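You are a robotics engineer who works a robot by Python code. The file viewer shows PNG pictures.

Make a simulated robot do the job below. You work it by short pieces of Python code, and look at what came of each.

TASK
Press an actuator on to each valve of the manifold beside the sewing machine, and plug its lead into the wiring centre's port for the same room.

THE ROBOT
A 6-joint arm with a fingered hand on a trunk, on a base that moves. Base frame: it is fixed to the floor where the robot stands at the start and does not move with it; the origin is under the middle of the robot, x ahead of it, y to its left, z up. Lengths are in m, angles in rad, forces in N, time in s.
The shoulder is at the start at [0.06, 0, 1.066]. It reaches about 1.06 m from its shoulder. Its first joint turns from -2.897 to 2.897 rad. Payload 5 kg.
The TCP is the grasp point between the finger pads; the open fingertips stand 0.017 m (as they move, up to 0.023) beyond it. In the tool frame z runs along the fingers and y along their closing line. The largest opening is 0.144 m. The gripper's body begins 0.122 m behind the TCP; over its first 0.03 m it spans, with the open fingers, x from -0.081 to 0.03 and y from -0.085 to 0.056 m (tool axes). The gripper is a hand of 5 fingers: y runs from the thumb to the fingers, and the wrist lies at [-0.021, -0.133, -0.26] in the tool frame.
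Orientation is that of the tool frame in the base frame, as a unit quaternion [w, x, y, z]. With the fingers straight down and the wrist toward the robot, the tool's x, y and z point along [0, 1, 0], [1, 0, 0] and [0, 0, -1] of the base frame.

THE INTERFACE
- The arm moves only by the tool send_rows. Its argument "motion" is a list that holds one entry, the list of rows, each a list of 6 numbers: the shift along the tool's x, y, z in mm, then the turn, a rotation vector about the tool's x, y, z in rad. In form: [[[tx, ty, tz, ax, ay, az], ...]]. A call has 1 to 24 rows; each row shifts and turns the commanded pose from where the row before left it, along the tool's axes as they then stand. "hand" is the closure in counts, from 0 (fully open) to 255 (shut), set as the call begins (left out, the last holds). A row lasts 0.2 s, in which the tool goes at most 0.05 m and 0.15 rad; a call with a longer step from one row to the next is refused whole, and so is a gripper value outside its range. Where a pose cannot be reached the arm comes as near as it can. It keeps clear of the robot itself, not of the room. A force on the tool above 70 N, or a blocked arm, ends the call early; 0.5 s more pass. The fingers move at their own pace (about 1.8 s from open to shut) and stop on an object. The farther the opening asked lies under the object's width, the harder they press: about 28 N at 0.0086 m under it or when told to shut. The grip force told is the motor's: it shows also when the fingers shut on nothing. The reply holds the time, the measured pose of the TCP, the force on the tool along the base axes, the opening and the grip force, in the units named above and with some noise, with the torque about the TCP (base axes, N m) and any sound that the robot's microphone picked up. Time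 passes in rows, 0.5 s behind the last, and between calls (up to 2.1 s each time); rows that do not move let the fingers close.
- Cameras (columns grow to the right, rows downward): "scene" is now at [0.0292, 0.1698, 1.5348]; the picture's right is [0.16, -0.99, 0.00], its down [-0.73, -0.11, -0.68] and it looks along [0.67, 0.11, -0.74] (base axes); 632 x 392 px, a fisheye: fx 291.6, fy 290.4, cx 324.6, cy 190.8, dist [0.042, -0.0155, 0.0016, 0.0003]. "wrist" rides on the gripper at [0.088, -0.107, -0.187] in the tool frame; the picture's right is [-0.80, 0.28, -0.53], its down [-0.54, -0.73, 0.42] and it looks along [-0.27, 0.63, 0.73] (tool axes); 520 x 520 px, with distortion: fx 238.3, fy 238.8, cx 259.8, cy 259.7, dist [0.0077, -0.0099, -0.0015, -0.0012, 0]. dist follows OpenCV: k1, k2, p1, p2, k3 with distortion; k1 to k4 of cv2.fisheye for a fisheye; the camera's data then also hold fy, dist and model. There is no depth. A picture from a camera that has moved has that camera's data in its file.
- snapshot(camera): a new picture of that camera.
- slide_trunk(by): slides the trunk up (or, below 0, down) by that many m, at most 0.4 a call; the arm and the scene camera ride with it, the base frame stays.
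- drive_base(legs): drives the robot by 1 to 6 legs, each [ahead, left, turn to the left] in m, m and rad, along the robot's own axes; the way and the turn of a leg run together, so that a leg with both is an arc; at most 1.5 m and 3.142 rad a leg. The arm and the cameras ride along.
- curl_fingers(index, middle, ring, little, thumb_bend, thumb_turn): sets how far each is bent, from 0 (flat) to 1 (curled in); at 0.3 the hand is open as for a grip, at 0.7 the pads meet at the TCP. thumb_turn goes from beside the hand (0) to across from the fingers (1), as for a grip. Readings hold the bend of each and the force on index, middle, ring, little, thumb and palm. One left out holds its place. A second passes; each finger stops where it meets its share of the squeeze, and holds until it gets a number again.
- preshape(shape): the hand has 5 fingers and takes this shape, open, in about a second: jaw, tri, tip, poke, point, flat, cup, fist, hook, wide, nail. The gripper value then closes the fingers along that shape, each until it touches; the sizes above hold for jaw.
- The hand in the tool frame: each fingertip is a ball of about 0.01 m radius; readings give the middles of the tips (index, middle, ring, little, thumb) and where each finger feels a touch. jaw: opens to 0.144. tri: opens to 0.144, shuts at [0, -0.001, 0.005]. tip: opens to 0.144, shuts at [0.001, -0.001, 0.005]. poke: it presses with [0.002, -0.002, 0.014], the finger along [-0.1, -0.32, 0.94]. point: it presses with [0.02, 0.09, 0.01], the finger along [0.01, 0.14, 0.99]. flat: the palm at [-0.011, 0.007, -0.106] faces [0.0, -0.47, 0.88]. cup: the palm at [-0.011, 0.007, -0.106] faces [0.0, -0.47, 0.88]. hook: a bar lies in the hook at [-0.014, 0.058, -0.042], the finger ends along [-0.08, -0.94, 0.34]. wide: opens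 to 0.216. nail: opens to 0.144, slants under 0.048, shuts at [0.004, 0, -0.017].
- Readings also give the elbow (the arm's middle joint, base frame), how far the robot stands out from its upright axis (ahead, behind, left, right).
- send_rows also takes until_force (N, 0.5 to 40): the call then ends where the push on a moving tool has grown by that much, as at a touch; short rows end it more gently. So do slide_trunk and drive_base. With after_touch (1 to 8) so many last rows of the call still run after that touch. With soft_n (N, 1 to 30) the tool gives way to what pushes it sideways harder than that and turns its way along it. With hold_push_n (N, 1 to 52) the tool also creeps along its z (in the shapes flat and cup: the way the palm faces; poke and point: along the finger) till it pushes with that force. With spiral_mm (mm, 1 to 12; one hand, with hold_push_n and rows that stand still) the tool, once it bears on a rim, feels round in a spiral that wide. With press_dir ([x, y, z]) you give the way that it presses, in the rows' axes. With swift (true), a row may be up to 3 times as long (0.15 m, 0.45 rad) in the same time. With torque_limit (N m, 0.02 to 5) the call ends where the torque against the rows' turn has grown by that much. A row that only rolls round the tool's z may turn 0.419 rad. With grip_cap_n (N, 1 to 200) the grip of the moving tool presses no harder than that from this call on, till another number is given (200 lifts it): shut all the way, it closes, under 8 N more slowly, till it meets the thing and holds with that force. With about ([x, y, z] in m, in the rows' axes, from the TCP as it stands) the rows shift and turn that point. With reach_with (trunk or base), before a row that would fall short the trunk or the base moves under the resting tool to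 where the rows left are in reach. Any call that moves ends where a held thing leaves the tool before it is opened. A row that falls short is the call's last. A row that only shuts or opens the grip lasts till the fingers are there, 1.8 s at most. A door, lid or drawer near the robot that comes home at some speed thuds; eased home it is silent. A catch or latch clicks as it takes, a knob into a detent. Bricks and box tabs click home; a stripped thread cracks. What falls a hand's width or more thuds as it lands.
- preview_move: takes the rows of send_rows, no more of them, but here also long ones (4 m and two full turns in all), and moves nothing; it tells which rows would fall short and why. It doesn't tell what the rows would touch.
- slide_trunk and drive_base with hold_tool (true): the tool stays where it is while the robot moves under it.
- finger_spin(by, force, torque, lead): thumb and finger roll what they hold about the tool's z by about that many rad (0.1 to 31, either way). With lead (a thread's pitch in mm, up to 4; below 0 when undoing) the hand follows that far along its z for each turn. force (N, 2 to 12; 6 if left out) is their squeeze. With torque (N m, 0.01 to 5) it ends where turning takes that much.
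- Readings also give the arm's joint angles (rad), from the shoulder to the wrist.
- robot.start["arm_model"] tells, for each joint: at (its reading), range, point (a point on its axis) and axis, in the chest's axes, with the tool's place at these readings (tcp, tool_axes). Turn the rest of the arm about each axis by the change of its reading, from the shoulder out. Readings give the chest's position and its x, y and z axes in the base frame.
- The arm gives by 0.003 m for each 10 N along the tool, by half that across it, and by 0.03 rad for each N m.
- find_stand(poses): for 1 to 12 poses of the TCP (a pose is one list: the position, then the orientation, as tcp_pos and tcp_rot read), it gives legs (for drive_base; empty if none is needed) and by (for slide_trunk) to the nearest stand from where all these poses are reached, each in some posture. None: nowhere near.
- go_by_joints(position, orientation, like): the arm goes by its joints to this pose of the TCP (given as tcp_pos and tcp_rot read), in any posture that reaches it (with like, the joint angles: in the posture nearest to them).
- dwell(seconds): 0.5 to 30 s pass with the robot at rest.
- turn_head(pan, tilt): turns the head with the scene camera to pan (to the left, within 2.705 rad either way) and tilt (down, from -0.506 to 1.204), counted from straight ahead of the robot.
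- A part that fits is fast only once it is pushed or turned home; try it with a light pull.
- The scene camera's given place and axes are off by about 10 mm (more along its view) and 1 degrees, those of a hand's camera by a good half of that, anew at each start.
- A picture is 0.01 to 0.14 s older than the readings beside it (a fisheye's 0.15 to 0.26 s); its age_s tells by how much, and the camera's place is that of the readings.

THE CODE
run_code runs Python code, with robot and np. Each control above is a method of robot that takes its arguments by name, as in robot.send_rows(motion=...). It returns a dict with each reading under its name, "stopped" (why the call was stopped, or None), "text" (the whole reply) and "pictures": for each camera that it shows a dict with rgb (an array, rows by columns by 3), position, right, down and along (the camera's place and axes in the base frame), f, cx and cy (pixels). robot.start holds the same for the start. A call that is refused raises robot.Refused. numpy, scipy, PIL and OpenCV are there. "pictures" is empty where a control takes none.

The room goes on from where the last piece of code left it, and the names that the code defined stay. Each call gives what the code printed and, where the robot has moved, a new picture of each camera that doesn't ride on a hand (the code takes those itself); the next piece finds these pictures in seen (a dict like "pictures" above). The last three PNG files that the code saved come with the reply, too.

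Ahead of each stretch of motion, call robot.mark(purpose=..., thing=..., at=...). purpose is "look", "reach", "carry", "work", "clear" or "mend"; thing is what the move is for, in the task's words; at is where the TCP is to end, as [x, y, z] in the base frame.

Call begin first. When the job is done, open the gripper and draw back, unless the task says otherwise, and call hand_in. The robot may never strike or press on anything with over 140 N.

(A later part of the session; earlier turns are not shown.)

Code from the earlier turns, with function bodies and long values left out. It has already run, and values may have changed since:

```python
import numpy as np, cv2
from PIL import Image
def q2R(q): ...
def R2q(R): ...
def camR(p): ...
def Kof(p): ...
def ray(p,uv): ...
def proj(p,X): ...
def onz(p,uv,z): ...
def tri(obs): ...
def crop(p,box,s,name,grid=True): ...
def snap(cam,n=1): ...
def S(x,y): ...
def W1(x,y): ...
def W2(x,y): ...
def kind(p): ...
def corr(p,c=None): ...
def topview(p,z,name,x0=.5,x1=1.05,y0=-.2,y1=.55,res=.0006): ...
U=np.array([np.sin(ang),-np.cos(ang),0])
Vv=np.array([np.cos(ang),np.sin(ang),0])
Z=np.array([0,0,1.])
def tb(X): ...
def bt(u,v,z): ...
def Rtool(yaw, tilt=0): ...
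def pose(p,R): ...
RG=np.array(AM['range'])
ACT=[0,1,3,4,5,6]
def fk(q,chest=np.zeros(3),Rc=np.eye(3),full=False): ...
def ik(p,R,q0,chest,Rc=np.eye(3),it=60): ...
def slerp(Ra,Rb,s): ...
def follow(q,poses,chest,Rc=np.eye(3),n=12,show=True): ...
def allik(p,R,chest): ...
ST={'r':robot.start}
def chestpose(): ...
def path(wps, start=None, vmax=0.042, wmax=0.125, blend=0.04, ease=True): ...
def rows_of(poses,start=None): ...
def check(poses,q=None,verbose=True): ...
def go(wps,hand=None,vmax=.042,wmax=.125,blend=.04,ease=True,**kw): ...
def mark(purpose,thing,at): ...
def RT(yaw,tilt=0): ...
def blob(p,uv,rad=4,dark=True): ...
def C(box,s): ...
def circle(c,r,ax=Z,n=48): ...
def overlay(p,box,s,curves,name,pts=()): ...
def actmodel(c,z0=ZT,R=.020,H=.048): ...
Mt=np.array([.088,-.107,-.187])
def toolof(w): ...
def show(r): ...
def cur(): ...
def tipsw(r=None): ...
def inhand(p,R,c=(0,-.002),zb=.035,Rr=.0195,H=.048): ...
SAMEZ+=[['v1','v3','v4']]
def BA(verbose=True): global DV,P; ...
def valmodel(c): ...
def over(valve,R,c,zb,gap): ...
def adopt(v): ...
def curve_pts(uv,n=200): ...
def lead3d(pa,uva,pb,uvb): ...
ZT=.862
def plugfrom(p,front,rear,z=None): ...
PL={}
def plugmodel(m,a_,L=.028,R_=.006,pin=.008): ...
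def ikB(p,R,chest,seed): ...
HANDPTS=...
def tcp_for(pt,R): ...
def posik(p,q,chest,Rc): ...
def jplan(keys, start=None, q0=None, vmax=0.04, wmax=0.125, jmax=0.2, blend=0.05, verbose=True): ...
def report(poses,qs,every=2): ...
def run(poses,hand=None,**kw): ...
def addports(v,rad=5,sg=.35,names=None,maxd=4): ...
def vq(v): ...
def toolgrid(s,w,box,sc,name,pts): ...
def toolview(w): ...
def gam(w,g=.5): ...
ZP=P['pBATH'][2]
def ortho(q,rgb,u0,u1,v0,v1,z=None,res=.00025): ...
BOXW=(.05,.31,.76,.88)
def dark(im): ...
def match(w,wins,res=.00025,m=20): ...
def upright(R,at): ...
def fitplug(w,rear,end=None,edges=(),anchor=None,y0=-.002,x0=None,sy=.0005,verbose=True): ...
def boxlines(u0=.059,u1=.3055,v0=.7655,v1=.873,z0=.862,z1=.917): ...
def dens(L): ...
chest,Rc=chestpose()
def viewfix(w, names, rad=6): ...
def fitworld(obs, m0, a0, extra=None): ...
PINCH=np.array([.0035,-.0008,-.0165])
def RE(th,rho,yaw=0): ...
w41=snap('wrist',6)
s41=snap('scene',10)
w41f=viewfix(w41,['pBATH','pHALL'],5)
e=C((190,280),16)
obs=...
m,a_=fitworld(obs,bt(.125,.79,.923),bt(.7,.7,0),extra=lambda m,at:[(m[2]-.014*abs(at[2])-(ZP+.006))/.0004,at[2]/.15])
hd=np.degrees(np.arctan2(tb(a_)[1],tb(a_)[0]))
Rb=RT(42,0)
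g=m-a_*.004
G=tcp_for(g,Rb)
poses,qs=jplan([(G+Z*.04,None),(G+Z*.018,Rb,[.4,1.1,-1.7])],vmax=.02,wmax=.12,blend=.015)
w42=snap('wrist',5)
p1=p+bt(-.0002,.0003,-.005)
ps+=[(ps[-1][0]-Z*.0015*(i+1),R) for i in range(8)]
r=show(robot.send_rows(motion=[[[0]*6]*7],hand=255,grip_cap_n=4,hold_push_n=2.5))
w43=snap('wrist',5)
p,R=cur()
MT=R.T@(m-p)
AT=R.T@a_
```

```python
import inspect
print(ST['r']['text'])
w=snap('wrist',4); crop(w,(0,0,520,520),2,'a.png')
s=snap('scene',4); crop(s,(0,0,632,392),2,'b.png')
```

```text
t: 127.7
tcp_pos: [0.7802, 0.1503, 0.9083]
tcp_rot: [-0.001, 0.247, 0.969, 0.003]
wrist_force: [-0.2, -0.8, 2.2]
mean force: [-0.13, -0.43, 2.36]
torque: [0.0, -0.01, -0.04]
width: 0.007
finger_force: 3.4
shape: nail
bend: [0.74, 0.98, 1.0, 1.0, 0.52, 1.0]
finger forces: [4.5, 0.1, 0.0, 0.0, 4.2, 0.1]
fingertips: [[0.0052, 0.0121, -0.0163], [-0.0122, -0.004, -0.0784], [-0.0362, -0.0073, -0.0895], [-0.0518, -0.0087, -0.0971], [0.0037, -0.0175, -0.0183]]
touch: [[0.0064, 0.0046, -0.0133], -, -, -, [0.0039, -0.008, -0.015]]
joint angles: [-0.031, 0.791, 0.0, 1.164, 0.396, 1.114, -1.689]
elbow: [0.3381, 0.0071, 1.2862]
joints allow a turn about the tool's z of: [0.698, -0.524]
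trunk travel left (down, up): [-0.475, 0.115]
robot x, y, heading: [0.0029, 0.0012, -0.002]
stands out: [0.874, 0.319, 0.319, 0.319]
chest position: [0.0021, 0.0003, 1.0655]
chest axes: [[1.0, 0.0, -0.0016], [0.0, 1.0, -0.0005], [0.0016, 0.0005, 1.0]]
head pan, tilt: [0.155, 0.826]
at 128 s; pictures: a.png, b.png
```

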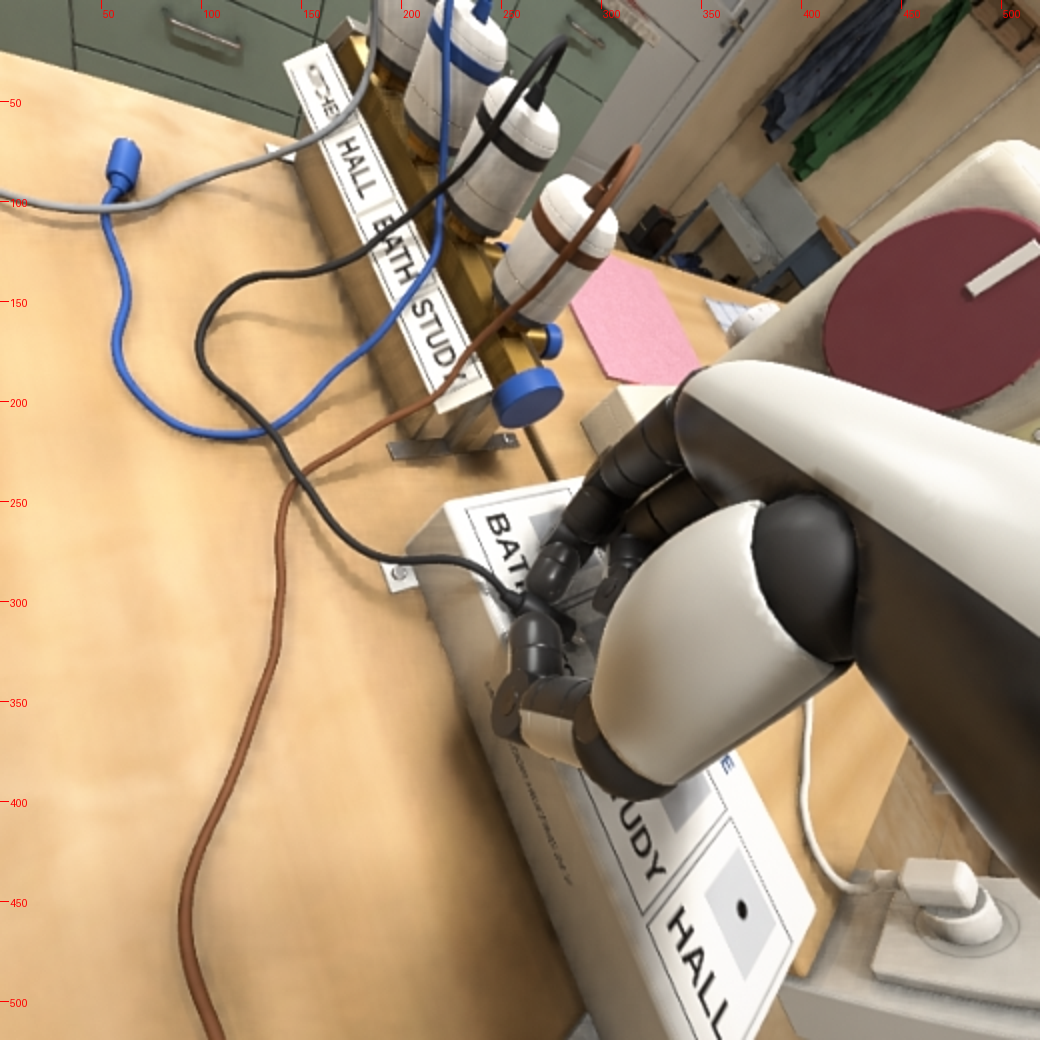

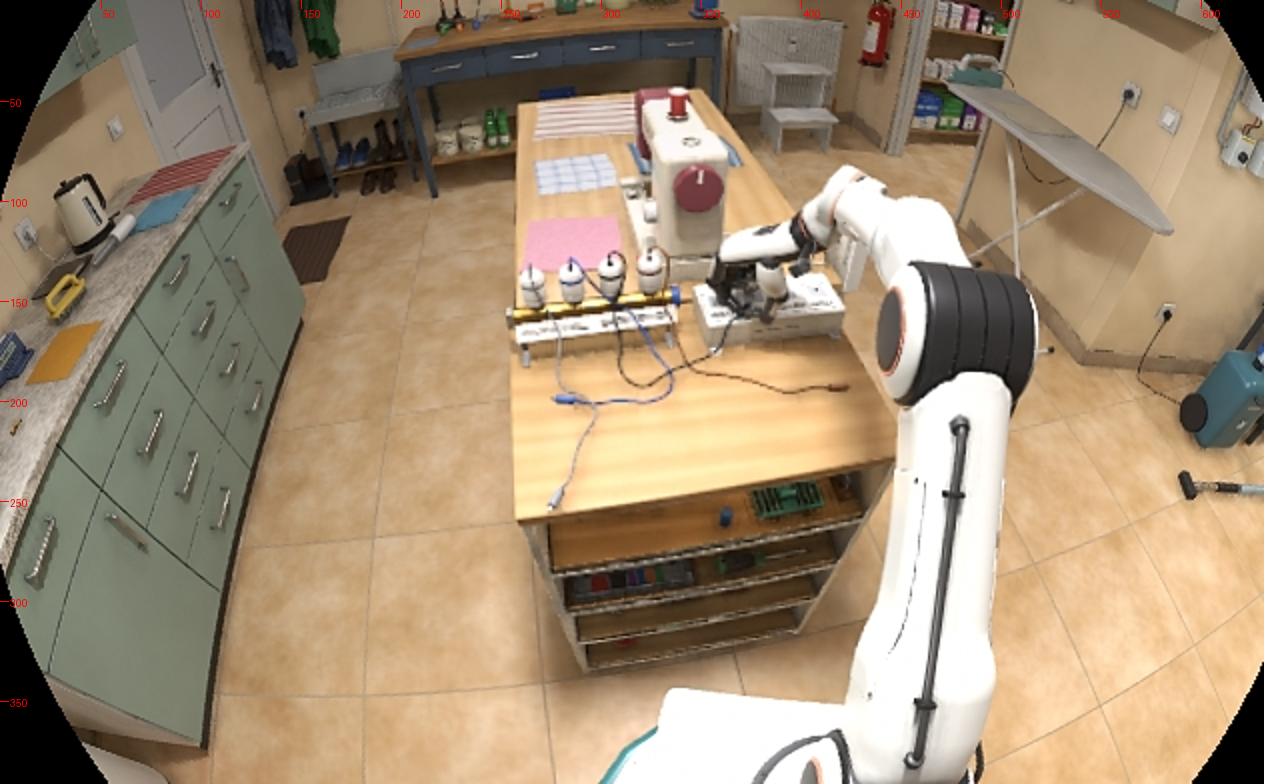

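```python
print(RG.round(2)); print(HANDPTS.round(3)); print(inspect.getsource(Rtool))
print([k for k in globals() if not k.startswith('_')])
chest,Rc=chestpose(); print(chest)
for th in (15,25):
  for yaw in (30,60,90,120,150):
    R=RT(yaw,-(90-th))
    for n in ('pBATH','pHALL'):
        p=tcp_for(P[n]+Z*.02,R)
        sols=allik(p,R,chest)
        H=tb(HANDPTS@R.T+p)
        print(th,yaw,n,'cam',tb(p+R@Mt).round(3),[s[ACT].round(2).tolist() for s in sols])
```

```text
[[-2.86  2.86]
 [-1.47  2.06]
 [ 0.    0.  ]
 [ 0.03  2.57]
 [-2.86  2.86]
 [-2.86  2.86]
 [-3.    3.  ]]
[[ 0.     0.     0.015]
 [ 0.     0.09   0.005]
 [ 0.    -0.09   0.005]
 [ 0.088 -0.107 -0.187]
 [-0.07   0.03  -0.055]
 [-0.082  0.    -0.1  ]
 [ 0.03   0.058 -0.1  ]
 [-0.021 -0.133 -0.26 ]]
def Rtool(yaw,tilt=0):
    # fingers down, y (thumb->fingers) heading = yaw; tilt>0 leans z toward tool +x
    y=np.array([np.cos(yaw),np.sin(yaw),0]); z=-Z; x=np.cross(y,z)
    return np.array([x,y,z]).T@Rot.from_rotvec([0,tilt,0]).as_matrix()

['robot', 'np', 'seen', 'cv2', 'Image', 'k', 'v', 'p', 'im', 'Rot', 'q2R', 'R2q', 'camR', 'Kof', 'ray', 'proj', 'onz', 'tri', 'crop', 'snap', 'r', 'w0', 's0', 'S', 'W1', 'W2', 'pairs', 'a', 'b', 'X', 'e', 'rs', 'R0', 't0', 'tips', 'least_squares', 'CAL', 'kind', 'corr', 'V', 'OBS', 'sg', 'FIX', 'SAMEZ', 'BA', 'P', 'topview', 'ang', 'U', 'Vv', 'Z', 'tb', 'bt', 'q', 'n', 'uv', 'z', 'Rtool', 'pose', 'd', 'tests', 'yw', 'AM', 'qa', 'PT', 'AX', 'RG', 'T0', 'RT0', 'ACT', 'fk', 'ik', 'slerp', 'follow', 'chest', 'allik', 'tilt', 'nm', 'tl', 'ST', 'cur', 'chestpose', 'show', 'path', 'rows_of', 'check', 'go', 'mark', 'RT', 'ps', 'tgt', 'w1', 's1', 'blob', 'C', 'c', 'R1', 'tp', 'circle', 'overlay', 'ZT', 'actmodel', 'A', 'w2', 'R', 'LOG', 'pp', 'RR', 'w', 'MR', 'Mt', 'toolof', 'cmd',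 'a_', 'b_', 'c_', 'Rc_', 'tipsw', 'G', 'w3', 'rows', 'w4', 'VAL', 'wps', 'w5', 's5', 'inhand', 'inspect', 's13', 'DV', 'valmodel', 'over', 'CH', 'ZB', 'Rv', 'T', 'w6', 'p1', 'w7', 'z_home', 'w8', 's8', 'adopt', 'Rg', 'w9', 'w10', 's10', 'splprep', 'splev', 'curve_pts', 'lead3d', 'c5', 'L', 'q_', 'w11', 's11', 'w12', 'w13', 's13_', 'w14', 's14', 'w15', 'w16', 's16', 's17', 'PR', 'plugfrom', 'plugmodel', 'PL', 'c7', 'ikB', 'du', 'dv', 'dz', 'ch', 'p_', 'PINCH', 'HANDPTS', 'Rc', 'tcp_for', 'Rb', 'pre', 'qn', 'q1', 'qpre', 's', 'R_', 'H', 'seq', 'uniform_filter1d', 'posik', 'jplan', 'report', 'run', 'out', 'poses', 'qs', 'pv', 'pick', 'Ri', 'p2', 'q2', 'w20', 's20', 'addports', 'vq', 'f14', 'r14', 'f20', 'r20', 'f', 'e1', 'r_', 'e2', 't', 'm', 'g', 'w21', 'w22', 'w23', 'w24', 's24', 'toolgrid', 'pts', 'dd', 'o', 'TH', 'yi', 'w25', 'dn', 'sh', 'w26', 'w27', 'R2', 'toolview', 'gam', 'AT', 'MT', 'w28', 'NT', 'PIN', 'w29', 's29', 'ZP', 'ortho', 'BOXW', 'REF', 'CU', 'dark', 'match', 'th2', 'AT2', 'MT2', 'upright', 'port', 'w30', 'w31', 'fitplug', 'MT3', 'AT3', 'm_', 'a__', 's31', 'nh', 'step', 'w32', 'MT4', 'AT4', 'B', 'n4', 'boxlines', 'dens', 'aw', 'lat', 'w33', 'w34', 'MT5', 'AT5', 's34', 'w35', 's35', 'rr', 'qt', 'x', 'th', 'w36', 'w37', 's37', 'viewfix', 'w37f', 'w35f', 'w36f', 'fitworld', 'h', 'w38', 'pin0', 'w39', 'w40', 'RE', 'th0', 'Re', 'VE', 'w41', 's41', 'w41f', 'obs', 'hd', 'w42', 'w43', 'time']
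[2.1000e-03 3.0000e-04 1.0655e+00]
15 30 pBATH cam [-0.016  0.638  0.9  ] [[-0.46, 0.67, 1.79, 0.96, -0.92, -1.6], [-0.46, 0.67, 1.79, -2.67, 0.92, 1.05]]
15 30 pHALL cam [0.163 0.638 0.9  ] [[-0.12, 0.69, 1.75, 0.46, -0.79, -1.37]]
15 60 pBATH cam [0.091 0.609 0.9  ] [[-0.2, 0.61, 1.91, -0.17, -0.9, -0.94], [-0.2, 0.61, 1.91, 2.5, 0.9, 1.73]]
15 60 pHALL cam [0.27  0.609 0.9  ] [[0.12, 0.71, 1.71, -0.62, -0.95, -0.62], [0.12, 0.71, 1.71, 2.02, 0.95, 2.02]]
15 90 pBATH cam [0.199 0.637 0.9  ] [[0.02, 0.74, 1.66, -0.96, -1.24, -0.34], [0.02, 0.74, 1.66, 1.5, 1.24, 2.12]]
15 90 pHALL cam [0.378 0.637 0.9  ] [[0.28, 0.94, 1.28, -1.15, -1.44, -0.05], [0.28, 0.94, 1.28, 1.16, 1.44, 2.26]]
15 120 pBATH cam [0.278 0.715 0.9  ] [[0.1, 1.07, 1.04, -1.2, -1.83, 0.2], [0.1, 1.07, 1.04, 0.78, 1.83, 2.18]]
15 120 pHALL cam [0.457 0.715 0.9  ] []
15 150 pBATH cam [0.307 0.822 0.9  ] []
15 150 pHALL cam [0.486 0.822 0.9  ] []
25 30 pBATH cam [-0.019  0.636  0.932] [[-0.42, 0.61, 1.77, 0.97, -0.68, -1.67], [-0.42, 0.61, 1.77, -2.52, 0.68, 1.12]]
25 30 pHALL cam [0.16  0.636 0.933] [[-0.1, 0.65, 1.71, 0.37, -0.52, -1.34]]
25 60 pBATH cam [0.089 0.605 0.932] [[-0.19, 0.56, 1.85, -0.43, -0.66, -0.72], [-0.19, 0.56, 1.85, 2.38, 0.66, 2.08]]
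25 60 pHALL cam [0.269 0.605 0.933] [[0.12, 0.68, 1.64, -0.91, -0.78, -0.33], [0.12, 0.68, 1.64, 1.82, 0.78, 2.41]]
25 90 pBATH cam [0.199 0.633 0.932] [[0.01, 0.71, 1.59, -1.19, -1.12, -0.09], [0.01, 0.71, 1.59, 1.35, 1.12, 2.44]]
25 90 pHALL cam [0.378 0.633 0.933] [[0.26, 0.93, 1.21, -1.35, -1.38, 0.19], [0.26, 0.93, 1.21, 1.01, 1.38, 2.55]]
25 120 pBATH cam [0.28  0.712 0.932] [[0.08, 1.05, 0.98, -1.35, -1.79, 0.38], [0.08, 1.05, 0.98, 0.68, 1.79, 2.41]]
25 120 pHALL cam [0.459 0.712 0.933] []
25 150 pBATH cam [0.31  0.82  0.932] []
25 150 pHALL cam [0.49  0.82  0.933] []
at 128 s; pictures: none, as the robot has not moved
```

```python
s44=snap('scene',6); crop(s44,(340,70,470,180),8,'a.png')
p,R=cur(); print(proj(corr(s44),p+R@Mt))
def sol(name,pt,R):
    p=tcp_for(pt,R); print(name,[s[ACT].round(2).tolist() for s in allik(p,R,chest)])
for h in (-30,-60,-90):
    sol('black put h%d'%h,bt(.10,.59,ZT+.008),RT(h,0))
    sol('black + h%d'%h,bt(.10,.59,ZT+.008),RT(h+180,15))
sol('brown +',bt(.253,.649,ZT+.008),RT(180,15))
sol('blue +',bt(-.183,.691,ZT+.008),RT(-16,15))
sol('grey +',bt(-.211,.515,ZT+.008),RT(58,15))
for n in ('pBATH','pKIT','pSTUDY','pHALL'):
    for yaw in (80,100): sol(n+' %d'%yaw,P[n]+Z*.02,RT(yaw,-75))
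```

```text
[395.07746821 137.39155498]
black put h-30 [[-0.26, 0.21, 2.23, 2.0, -0.32, -1.5], [-0.26, 0.21, 2.23, -1.29, 0.32, 1.48]]
black + h-30 [[-0.24, 0.94, 1.09, -2.26, -2.27, 1.32], [-0.24, 0.94, 1.09, -0.76, 2.27, 2.83]]
black put h-60 [[-0.4, 0.3, 2.11, -1.22, 0.79, 1.69], [-0.4, 0.3, 2.11, 2.33, -0.79, -1.03]]
black + h-60 [[-0.12, 0.92, 1.11, -2.09, -2.14, 1.61]]
black put h-90 [[-0.45, 0.44, 1.89, -1.1, 1.22, 1.82], [-0.45, 0.44, 1.89, 2.71, -1.22, -0.65]]
black + h-90 [[-0.01, 0.81, 1.31, -2.05, -1.81, 1.73], [-0.01, 0.81, 1.31, -0.04, 1.81, -2.55]]
brown + [[-0.15, 1.12, 0.76, -2.59, -2.37, 0.78], [-0.15, 1.12, 0.76, -1.23, 2.38, 2.14]]
blue + [[-0.66, 0.46, 1.91, -1.09, 0.22, 1.59], [-0.66, 0.46, 1.91, 2.16, -0.22, -1.43]]
grey + [[-0.5, 0.37, 2.04, -1.86, -0.86, 1.78], [-0.5, 0.37, 2.05, 0.83, 0.86, -1.82]]
pBATH 80 [[-0.04, 0.68, 1.78, -0.75, -1.09, -0.52], [-0.04, 0.68, 1.78, 1.8, 1.09, 2.03]]
pBATH 100 [[0.06, 0.83, 1.5, -1.1, -1.41, -0.17], [0.06, 0.83, 1.5, 1.24, 1.41, 2.17]]
pKIT 80 [[0.06, 0.72, 1.7, -0.86, -1.15, -0.43], [0.06, 0.72, 1.7, 1.66, 1.15, 2.09]]
pKIT 100 [[0.15, 0.89, 1.38, -1.15, -1.49, -0.08], [0.15, 0.89, 1.38, 1.13, 1.49, 2.2]]
pSTUDY 80 [[0.16, 0.77, 1.6, -0.95, -1.2, -0.33], [0.16, 0.77, 1.6, 1.53, 1.2, 2.15]]
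pSTUDY 100 [[0.23, 0.97, 1.23, -1.18, -1.57, 0.02], [0.23, 0.97, 1.23, 1.03, 1.57, 2.24]]
pHALL 80 [[0.24, 0.84, 1.47, -1.04, -1.25, -0.23], [0.24, 0.84, 1.47, 1.41, 1.25, 2.22]]
pHALL 100 [[0.3, 1.08, 1.03, -1.2, -1.66, 0.15], [0.3, 1.08, 1.03, 0.93, 1.66, 2.29]]
at 128 s; pictures: a.png
```

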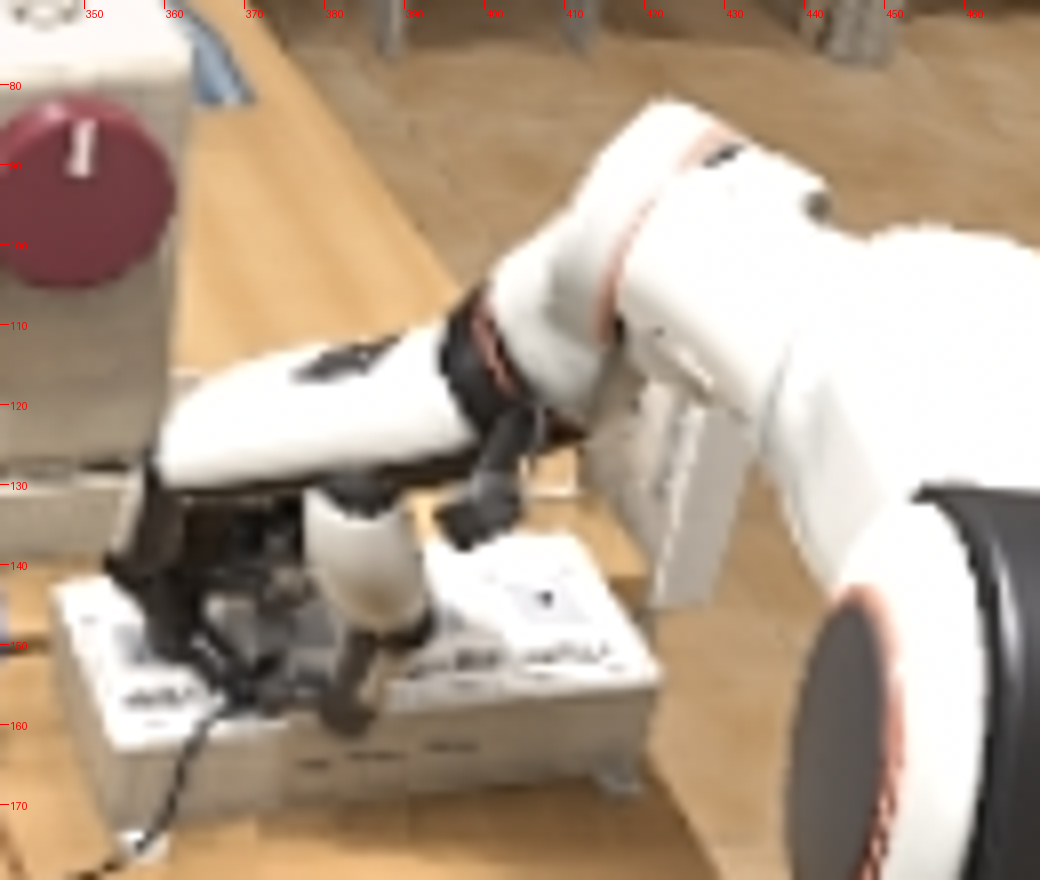

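```python
def fing(r=None):
    r=r or ST['r']; f=np.array(r['fingertips']); t=r['touch']
    print('   idx',f[0],'thb',f[4],'dist %.4f'%np.linalg.norm(f[0]-f[4]),'touch',t[0] if len(t)>0 else None,t[4] if len(t)>4 else None,'bend',r['bend'],'meanF',r.get('mean force'))
fing()
p,R=cur(); mark('mend','plug of the black lead',p)
r=show(robot.send_rows(motion=[[[0]*6]*2],hand=255,grip_cap_n=11)); fing()
w44=snap('wrist',4); crop(w44,(225,255,325,355),10,'a.png'); crop(w43,(225,255,325,355),10,'b.png')
```

```text
idx [ 0.0052  0.0121 -0.0163] thb [ 0.0037 -0.0175 -0.0183] dist 0.0297 touch [0.0064, 0.0046, -0.0133] [0.0039, -0.008, -0.015] bend [0.74, 0.98, 1.0, 1.0, 0.52, 1.0] meanF [-0.13, -0.43, 2.36]
t 128.5 stopped: None | tb [0.1228 0.7845 0.9091] F [-0.1, 0.2, 2.4] T [-0.01, 0.01, 0.01] w 0.0062 gf 10.3 [8.7, 0.1, 0.0, 0.1, 9.2, 0.0] q [-0.03  0.79  0.    1.16  0.4   1.11 -1.69]
   > mean force: [0.11, -0.53, 2.48]
   > touch: [[0.0052, 0.0043, -0.0138], -, -, -, [0.003, -0.0081, -0.0149]]
   idx [ 0.0052  0.0121 -0.0163] thb [ 0.004  -0.0156 -0.0181] dist 0.0278 touch [0.0052, 0.0043, -0.0138] [0.003, -0.0081, -0.0149] bend [0.74, 1.0, 1.0, 1.0, 0.53, 1.0] meanF [0.11, -0.53, 2.48]
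at 129 s; pictures: scene, a.png, b.png
```

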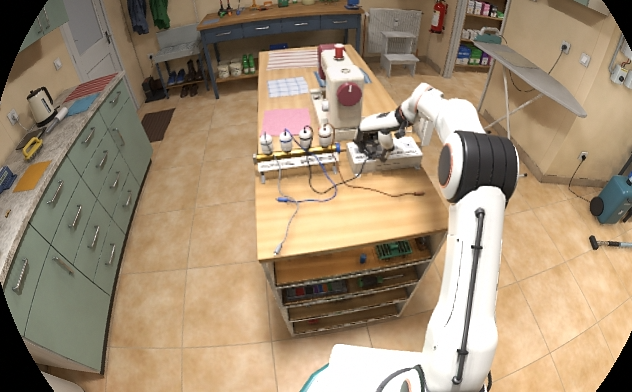

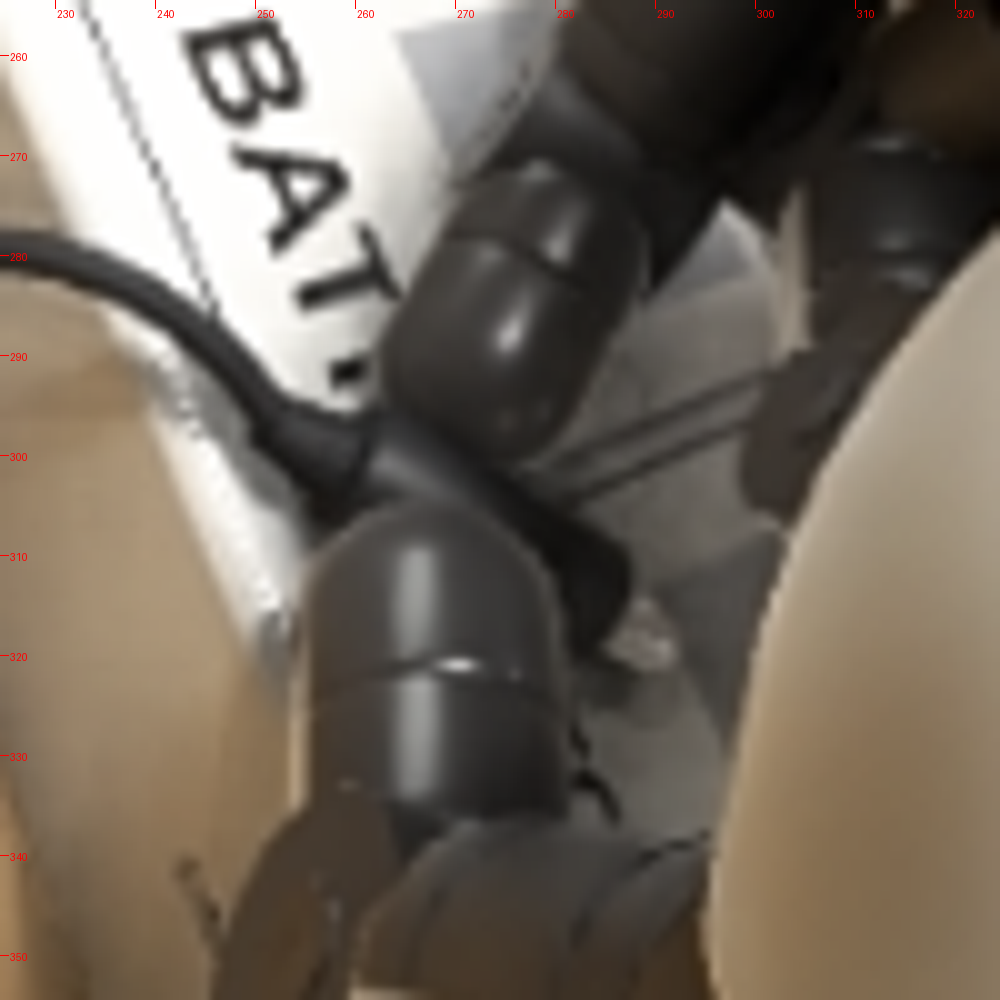

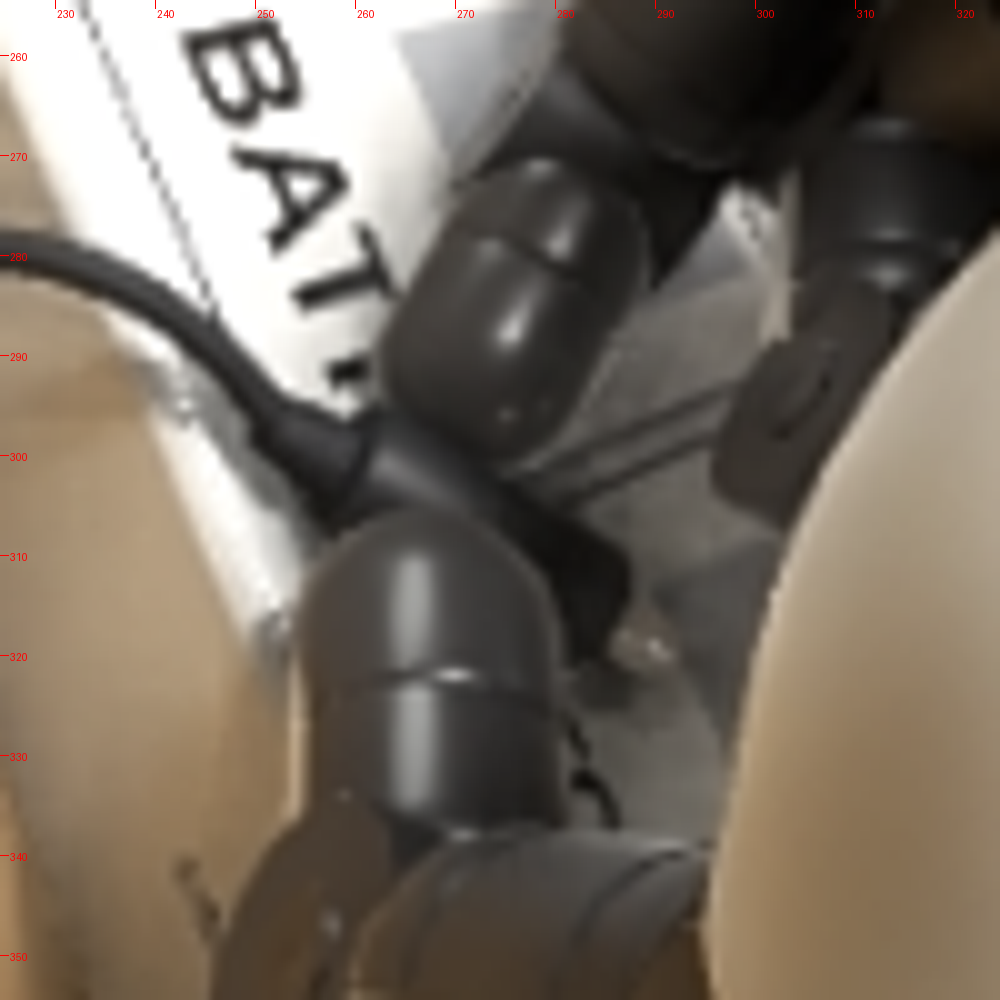

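```python
r=show(robot.send_rows(motion=[[[0]*6]*2],hand=255,grip_cap_n=20)); fing()
w45=snap('wrist',4); crop(w45,(225,255,325,355),10,'a.png')
```

```text
t 129.2 stopped: None | tb [0.1226 0.7845 0.9091] F [0.2, -0.1, 3.0] T [0.02, 0.02, 0.04] w 0.0056 gf 20.0 [18.0, 0.0, 0.0, 0.1, 17.4, 0.0] q [-0.03  0.79  0.    1.16  0.4   1.12 -1.69]
   > mean force: [0.37, -0.62, 2.59]
   > touch: [[0.0053, 0.0052, -0.0152], -, -, -, [0.0037, -0.0074, -0.015]]
   idx [ 0.0055  0.0115 -0.016 ] thb [ 0.0037 -0.0152 -0.0178] dist 0.0268 touch [0.0053, 0.0052, -0.0152] [0.0037, -0.0074, -0.015] bend [0.74, 1.0, 1.0, 1.0, 0.53, 1.0] meanF [0.37, -0.62, 2.59]
at 129 s; pictures: scene, a.png
```

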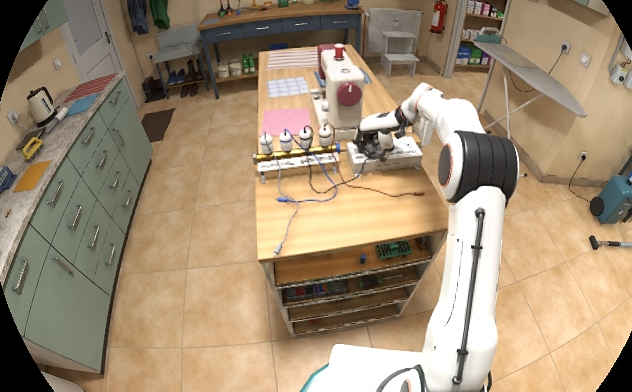

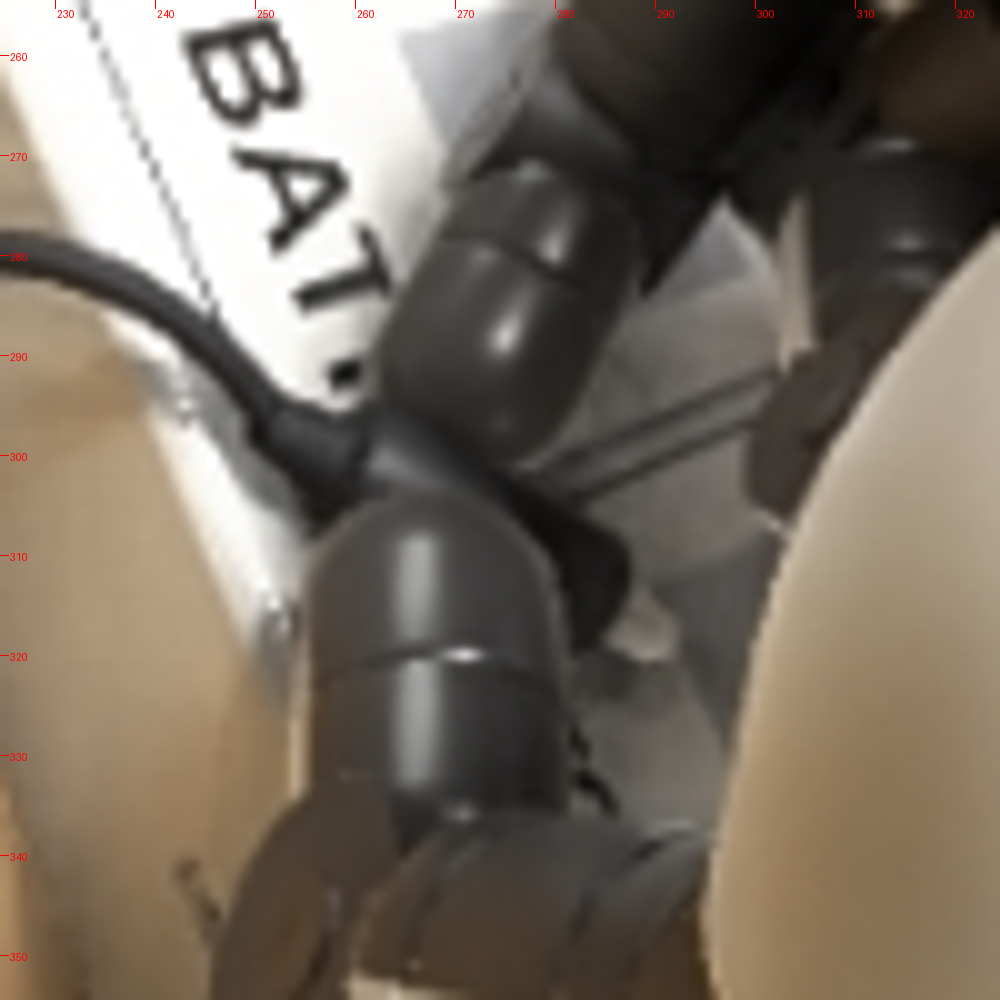

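```python
def pose7(p,R): return [float(x) for x in np.r_[p,R2q(R)]]
for nm_,pt,R in [('blk180',bt(.10,.60,ZT+.008),RT(180,15)),('blk160',bt(.10,.60,ZT+.008),RT(160,15)),('blk135',bt(.10,.60,ZT+.008),RT(135,15)),('brown',bt(.253,.649,ZT+.008),RT(180,15)),('brown160',bt(.253,.649,ZT+.008),RT(160,15)),('bath',P['pBATH']+Z*.02,RT(100,-75)),('hall',P['pHALL']+Z*.02,RT(90,-75))]:
    p=tcp_for(pt,R)
    o=robot.find_stand(poses=[pose7(p,R)]); print(nm_,o['text'].replace('\n',' | '),[s[ACT].round(2).tolist() for s in allik(p,R,chest)])
p0,R0_=cur()
for h in (10,0,-20,-45):
    pp=tcp_for(bt(.10,.60,ZT+.008),RT(h,0))
    poses=path([(p0+Z*.02,R0_),(bt(.11,.70,.93),slerp(R0_,RT(h,0),.4)),(pp+Z*.02,RT(h,0)),(pp,RT(h,0))]); print(h,end=' '); check(poses)
    print(robot.preview_move(motion=[rows_of(poses)[:24]])['text'])
```

```text
blk180 legs: [[0.075, 0.0, 0.0]] | by: 0.0 [[-0.36, 0.87, 1.2, -2.6, -2.14, 0.88], [-0.35, 0.87, 1.2, -0.95, 2.14, 2.54]]
blk160 legs: [[0.075, 0.075, 0.0]] | by: 0.0 [[-0.28, 0.95, 1.07, -2.34, -2.29, 1.21], [-0.28, 0.95, 1.07, -0.86, 2.29, 2.69]]
blk135 legs: [[0.15, 0.0, 0.0]] | by: 0.0 [[-0.19, 0.98, 1.01, -2.12, -2.28, 1.53]]
brown legs: [[0.15, 0.0, 0.0]] | by: 0.0 [[-0.15, 1.12, 0.76, -2.59, -2.37, 0.78], [-0.15, 1.12, 0.76, -1.23, 2.38, 2.14]]
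brown160 legs: [[0.15, 0.0, 0.0]] | by: 0.0 []
bath legs: [] | by: 0.0 [[0.06, 0.83, 1.5, -1.1, -1.41, -0.17], [0.06, 0.83, 1.5, 1.24, 1.41, 2.17]]
hall legs: [[0.075, 0.0, 0.0]] | by: 0.0 [[0.28, 0.94, 1.28, -1.15, -1.44, -0.05], [0.28, 0.94, 1.28, 1.16, 1.44, 2.26]]
10 rows 8 ik err 0.0002 jump 0.20 [-0.05  0.27  0.    2.14  1.05  0.35 -1.59]
every row is in reach
fingertips at the last pose, as now bent (base frame): [[0.609, 0.117, 0.868], [0.605, 0.096, 0.935], [0.614, 0.074, 0.945], [0.621, 0.058, 0.952], [0.588, 0.103, 0.87]]
0 rows 9 ik err 0.0002 jump 0.19 [-0.09  0.25  0.    2.18  1.03  0.2  -1.32]
every row is in reach
fingertips at the last pose, as now bent (base frame): [[0.61, 0.116, 0.868], [0.602, 0.095, 0.935], [0.608, 0.072, 0.945], [0.612, 0.055, 0.952], [0.586, 0.105, 0.87]]
-20 rows 11 ik err 0.0002 jump 0.67 [-0.2   0.23  0.    2.21 -1.11  0.16  1.2 ]
every row is in reach
fingertips at the last pose, as now bent (base frame): [[0.611, 0.112, 0.868], [0.597, 0.095, 0.935], [0.594, 0.071, 0.945], [0.592, 0.054, 0.952], [0.585, 0.11, 0.87]]
-45 rows 15 ik err 0.0002 jump 0.48 [-0.34  0.27  0.    2.16 -1.27  0.57  1.59]
every row is in reach
fingertips at the last pose, as now bent (base frame): [[0.611, 0.107, 0.868], [0.591, 0.098, 0.935], [0.578, 0.077, 0.945], [0.569, 0.063, 0.952], [0.587, 0.116, 0.87]]
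at 129 s; pictures: scene
```

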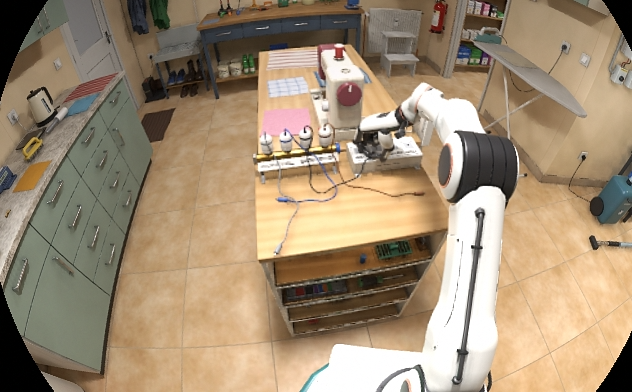

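```python
for nm_,pt,R in [('blk180',bt(.10,.60,ZT+.008),RT(180,15)),('blk180 near',bt(.05,.56,ZT+.008),RT(180,15)),('blk135',bt(.10,.60,ZT+.008),RT(135,15)),('blk120',bt(.10,.60,ZT+.008),RT(120,15)),('blk90',bt(.10,.60,ZT+.008),RT(90,15)),('blk90n',bt(.05,.56,ZT+.008),RT(90,15)),('brown',bt(.253,.649,ZT+.008),RT(180,15)),('hall',P['pHALL']+Z*.02,RT(90,-75))]:
    p=tcp_for(pt,R)
    t_=robot.preview_move(motion=[rows_of([(p,R)])])['text']
    print(nm_,'::',t_[:600].replace('\n',' | '))
    print('    ',robot.find_stand(poses=[pose7(p,R)])['text'].replace('\n',' | '))
```

```text
blk180 :: would fall short: row 1 (row 1: joint 6 at its end (1 is at the shoulder); short by 0.088 m and 1.117 rad; another posture of the arm reaches the last pose; with reach_with the robot looks for a place from which the rows are in reach) | fingertips at the last pose, as now bent (base frame): [[0.589, 0.105, 0.868], [0.591, 0.142, 0.928], [0.585, 0.167, 0.932], [0.58, 0.185, 0.934], [0.613, 0.116, 0.869]]
     legs: [[0.075, 0.0, 0.0]] | by: 0.0
blk180 near :: would fall short: row 1 (row 1: joint 6 at its end (1 is at the shoulder); short by 0.098 m and 1.012 rad; another posture of the arm reaches the last pose; with reach_with the robot looks for a place from which the rows are in reach) | fingertips at the last pose, as now bent (base frame): [[0.534, 0.138, 0.868], [0.536, 0.175, 0.928], [0.53, 0.2, 0.931], [0.526, 0.218, 0.934], [0.558, 0.15, 0.869]]
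     legs: [[0.075, 0.0, 0.0]] | by: 0.0
blk135 :: would fall short: row 1 (row 1: joint 6 at its end (1 is at the shoulder); short by 0.032 m and 0.297 rad; another posture of the arm reaches the last pose; with reach_with the robot looks for a place from which the rows are in reach) | fingertips at the last pose, as now bent (base frame): [[0.588, 0.114, 0.868], [0.615, 0.139, 0.928], [0.629, 0.161, 0.932], [0.638, 0.176, 0.934], [0.613, 0.105, 0.869]]
     legs: [[0.15, 0.0, 0.0]] | by: 0.0
blk120 :: every row is in reach | fingertips at the last pose, as now bent (base frame): [[0.59, 0.117, 0.868], [0.622, 0.134, 0.928], [0.641, 0.151, 0.932], [0.654, 0.164, 0.934], [0.611, 0.102, 0.869]]
     legs: [[0.15, 0.0, 0.0]] | by: 0.0
blk90 :: every row is in reach | fingertips at the last pose, as now bent (base frame): [[0.594, 0.121, 0.868], [0.63, 0.119, 0.928], [0.656, 0.125, 0.932], [0.673, 0.129, 0.934], [0.605, 0.097, 0.869]]
     legs: [[0.075, 0.0, 0.0]] | by: 0.0
blk90n :: every row is in reach | fingertips at the last pose, as now bent (base frame): [[0.54, 0.155, 0.868], [0.576, 0.153, 0.928], [0.601, 0.159, 0.932], [0.619, 0.163, 0.934], [0.551, 0.131, 0.869]]
     legs: [] | by: 0.0
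brown :: would fall short: row 1 (row 1: the arm is stretched; short by 0.132 m and 1.641 rad; another posture of the arm reaches the last pose; with reach_with the robot looks for a place from which the rows are in reach) | fingertips at the last pose, as now bent (base frame): [[0.687, -0.023, 0.869], [0.688, 0.014, 0.929], [0.682, 0.039, 0.932], [0.678, 0.057, 0.935], [0.71, -0.012, 0.87]]
     legs: [[0.15, 0.0, 0.0]] | by: 0.0
hall :: would fall short: row 1 (row 1: joint 6 at its end (1 is at the shoulder); short by 0.073 m and 0.716 rad; another posture of the arm reaches the last pose; with reach_with the robot looks for a place from which the rows are in reach) | fingertips at the last pose, as now bent (base frame): [[0.864, 0.035, 0.935], [0.811, 0.002, 0.968], [0.809, -0.002, 0.994], [0.807, -0.005, 1.012], [0.871, 0.01, 0.937]]
     legs: [[0.075, 0.0, 0.0]] | by: 0.0
at 129 s; pictures: scene
```

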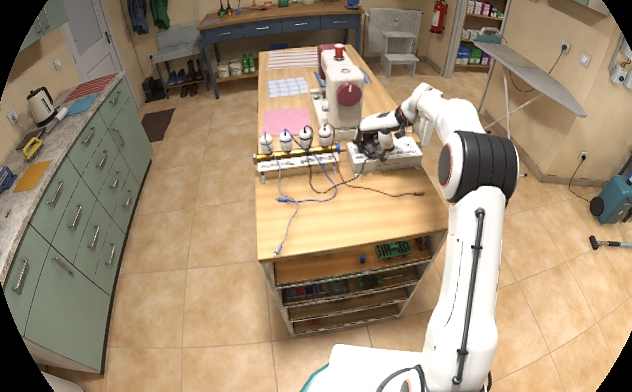

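```python
print(BOXW)
def top(w,name,box=(-.28,.33,.48,.90),z=None,res=.0006):
    z=ZT+.002 if z is None else z
    us=np.arange(box[0],box[1],res); vs=np.arange(box[3],box[2],-res); UU,VV=np.meshgrid(us,vs)
    X=UU[...,None]*U+VV[...,None]*Vv+z*Z
    uv=proj(corr(w),X.reshape(-1,3)).reshape(UU.shape+(2,)).astype(np.float32)
    im=cv2.remap(w['rgb'],uv[...,0],uv[...,1],cv2.INTER_CUBIC)
    st=.05 if box[1]-box[0]>.25 else .01
    for u in np.arange(np.ceil(box[0]/st)*st,box[1],st):
        x=int((u-box[0])/res); cv2.line(im,(x,0),(x,8),(255,0,0),1); cv2.putText(im,'%.2f'%u,(x+2,20),0,.35,(255,0,0),1)
    for v in np.arange(np.ceil(box[2]/st)*st,box[3],st):
        y=int((box[3]-v)/res); cv2.line(im,(0,y),(8,y),(255,0,0),1); cv2.putText(im,'%.2f'%v,(10,y+4),0,.35,(255,0,0),1)
    Image.fromarray(im).save(name)
s45=snap('scene',6); top(s45,'a.png'); top(w45,'b.png')
p0,R0_=cur(); h=-55
pp=tcp_for(bt(.085,.585,ZT+.008),RT(h,0)); pp[2]=p0[2]-(ZP-ZT)+.004
poses,qs=jplan([(p0+Z*.016,R0_,None),(bt(.11,.70,.93),None,None),(pp+Z*.025,RT(h,0),[-1.25,.7,1.65]),(pp,RT(h,0),None)])
report(poses,qs,1)
poses2=path([(p0+Z*.02,R0_),(bt(.11,.70,.93),slerp(R0_,RT(h,0),.4)),(pp+Z*.02,RT(h,0)),(pp,RT(h,0))]); 
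q=np.array(ST['r']['joint angles'])
for p_,R_ in poses2:
    q,e=ik(p_,R_,q,*chestpose()); print(tb(p_),q[ACT].round(2))
```

```text
(0.05, 0.31, 0.76, 0.88)
  key 0 [-0.03  0.77  1.15  0.37  1.14 -1.68] e0.0000
  key 2 [-0.41  0.21  2.14 -1.18  0.78  1.58] e0.0000
  key 3 [-0.41  0.26  2.15 -1.23  0.74  1.67] e0.0000
  rows 20 limits ok qmin [-0.41  0.24  1.16 -1.23  0.74 -1.69] qmax [-0.03  0.79  2.15  0.4   1.12  1.67]
    0 [0.122 0.781 0.918] x [-0.76 -0.64  0.02] z [-0.   -0.02 -1.  ] minz 0.903 maxv 0.850 [ 0.36  1.12 -1.63]
    1 [0.121 0.772 0.924] x [-0.81 -0.58  0.04] z [ 0.01 -0.08 -1.  ] minz 0.909 maxv 0.845 [ 0.29  1.12 -1.49]
    2 [0.119 0.761 0.926] x [-0.87 -0.5   0.06] z [ 0.01 -0.14 -0.99] minz 0.910 maxv 0.838 [ 0.2   1.1  -1.32]
    3 [0.118 0.75  0.927] x [-0.91 -0.4   0.07] z [ 0.01 -0.2  -0.98] minz 0.905 maxv 0.830 [ 0.12  1.09 -1.15]
    4 [0.116 0.739 0.928] x [-0.95 -0.3   0.06] z [ 0.01 -0.25 -0.97] minz 0.901 maxv 0.821 [ 0.04  1.07 -0.98]
    5 [0.114 0.728 0.928] x [-0.98 -0.19  0.05] z [ 0.01 -0.28 -0.96] minz 0.898 maxv 0.811 [-0.04  1.05 -0.81]
    6 [0.112 0.716 0.929] x [-1.   -0.08  0.03] z [-0.   -0.31 -0.95] minz 0.896 maxv 0.800 [-0.13  1.03 -0.63]
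    7 [0.11  0.705 0.928] x [-1.    0.03 -0.  ] z [-0.01 -0.33 -0.94] minz 0.893 maxv 0.793 [-0.21  1.01 -0.44]
    8 [0.108 0.693 0.926] x [-0.99  0.14 -0.04] z [-0.02 -0.34 -0.94] minz 0.891 maxv 0.785 [-0.3   0.99 -0.25]
    9 [0.106 0.681 0.922] x [-0.97  0.25 -0.07] z [-0.02 -0.34 -0.94] minz 0.888 maxv 0.775 [-0.4   0.96 -0.06]
    10 [0.104 0.67  0.918] x [-0.93  0.35 -0.1 ] z [-0.02 -0.33 -0.94] minz 0.885 maxv 0.764 [-0.49  0.94  0.12]
    11 [0.102 0.658 0.913] x [-0.89  0.44 -0.12] z [-0.02 -0.31 -0.95] minz 0.883 maxv 0.751 [-0.58  0.92  0.31]
    12 [0.1   0.647 0.909] x [-0.84  0.52 -0.13] z [-0.02 -0.28 -0.96] minz 0.882 maxv 0.738 [-0.67  0.9   0.5 ]
    13 [0.098 0.636 0.904] x [-0.79  0.59 -0.14] z [-0.02 -0.25 -0.97] minz 0.881 maxv 0.722 [-0.76  0.88  0.69]
    14 [0.096 0.624 0.9  ] x [-0.74  0.66 -0.13] z [-0.01 -0.2  -0.98] minz 0.881 maxv 0.706 [-0.85  0.86  0.88]
    15 [0.093 0.613 0.895] x [-0.69  0.71 -0.11] z [-0.01 -0.15 -0.99] minz 0.880 maxv 0.689 [-0.94  0.84  1.07]
    16 [0.091 0.602 0.89 ] x [-0.65  0.76 -0.08] z [-0.  -0.1 -1. ] minz 0.875 maxv 0.671 [-1.03  0.82  1.26]
    17 [0.089 0.591 0.882] x [-0.6   0.8  -0.04] z [ 0.   -0.04 -1.  ] minz 0.868 maxv 0.654 [-1.12  0.79  1.45]
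    18 [0.088 0.584 0.871] x [-0.58  0.82 -0.01] z [ 0.   -0.01 -1.  ] minz 0.856 maxv 0.643 [-1.2   0.77  1.6 ]
    19 [0.088 0.583 0.858] x [-0.57  0.82  0.  ] z [ 0.  0. -1.] minz 0.843 maxv 0.640 [-1.23  0.74  1.67]
[0.1223 0.7822 0.9251] [-0.03  0.76  1.18  0.38  1.12 -1.66]
[0.1204 0.77   0.9292] [-0.04  0.68  1.3   0.42  1.01 -1.57]
[0.1182 0.7548 0.9294] [-0.05  0.6   1.43  0.46  0.87 -1.44]
[0.1159 0.7396 0.9296] [-0.06  0.52  1.55  0.48  0.74 -1.3 ]
[0.1136 0.7244 0.9297] [-0.08  0.45  1.66  0.47  0.62 -1.14]
[0.1114 0.7092 0.9299] [-0.1   0.39  1.75  0.41  0.51 -0.92]
[0.1089 0.6944 0.9275] [-0.13  0.34  1.83  0.29  0.42 -0.65]
[0.1063 0.6803 0.9213] [-0.16  0.3   1.9   0.07  0.34 -0.29]
[0.1036 0.6662 0.915 ] [-0.19  0.27  1.97 -0.27  0.31  0.17]
[0.1009 0.6521 0.9088] [-0.23  0.24  2.02 -0.62  0.33  0.63]
[0.0982 0.638  0.9026] [-0.27  0.22  2.06 -0.87  0.4   0.97]
[0.0955 0.6239 0.8963] [-0.31  0.21  2.09 -1.03  0.49  1.21]
[0.0928 0.6098 0.8901] [-0.34  0.21  2.12 -1.12  0.58  1.38]
[0.0902 0.5957 0.8839] [-0.38  0.21  2.13 -1.17  0.68  1.5 ]
[0.088  0.5844 0.8742] [-0.41  0.23  2.14 -1.2   0.76  1.6 ]
[0.0877 0.5826 0.8581] [-0.41  0.26  2.15 -1.23  0.74  1.67]
at 129 s; pictures: a.png, b.png
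```

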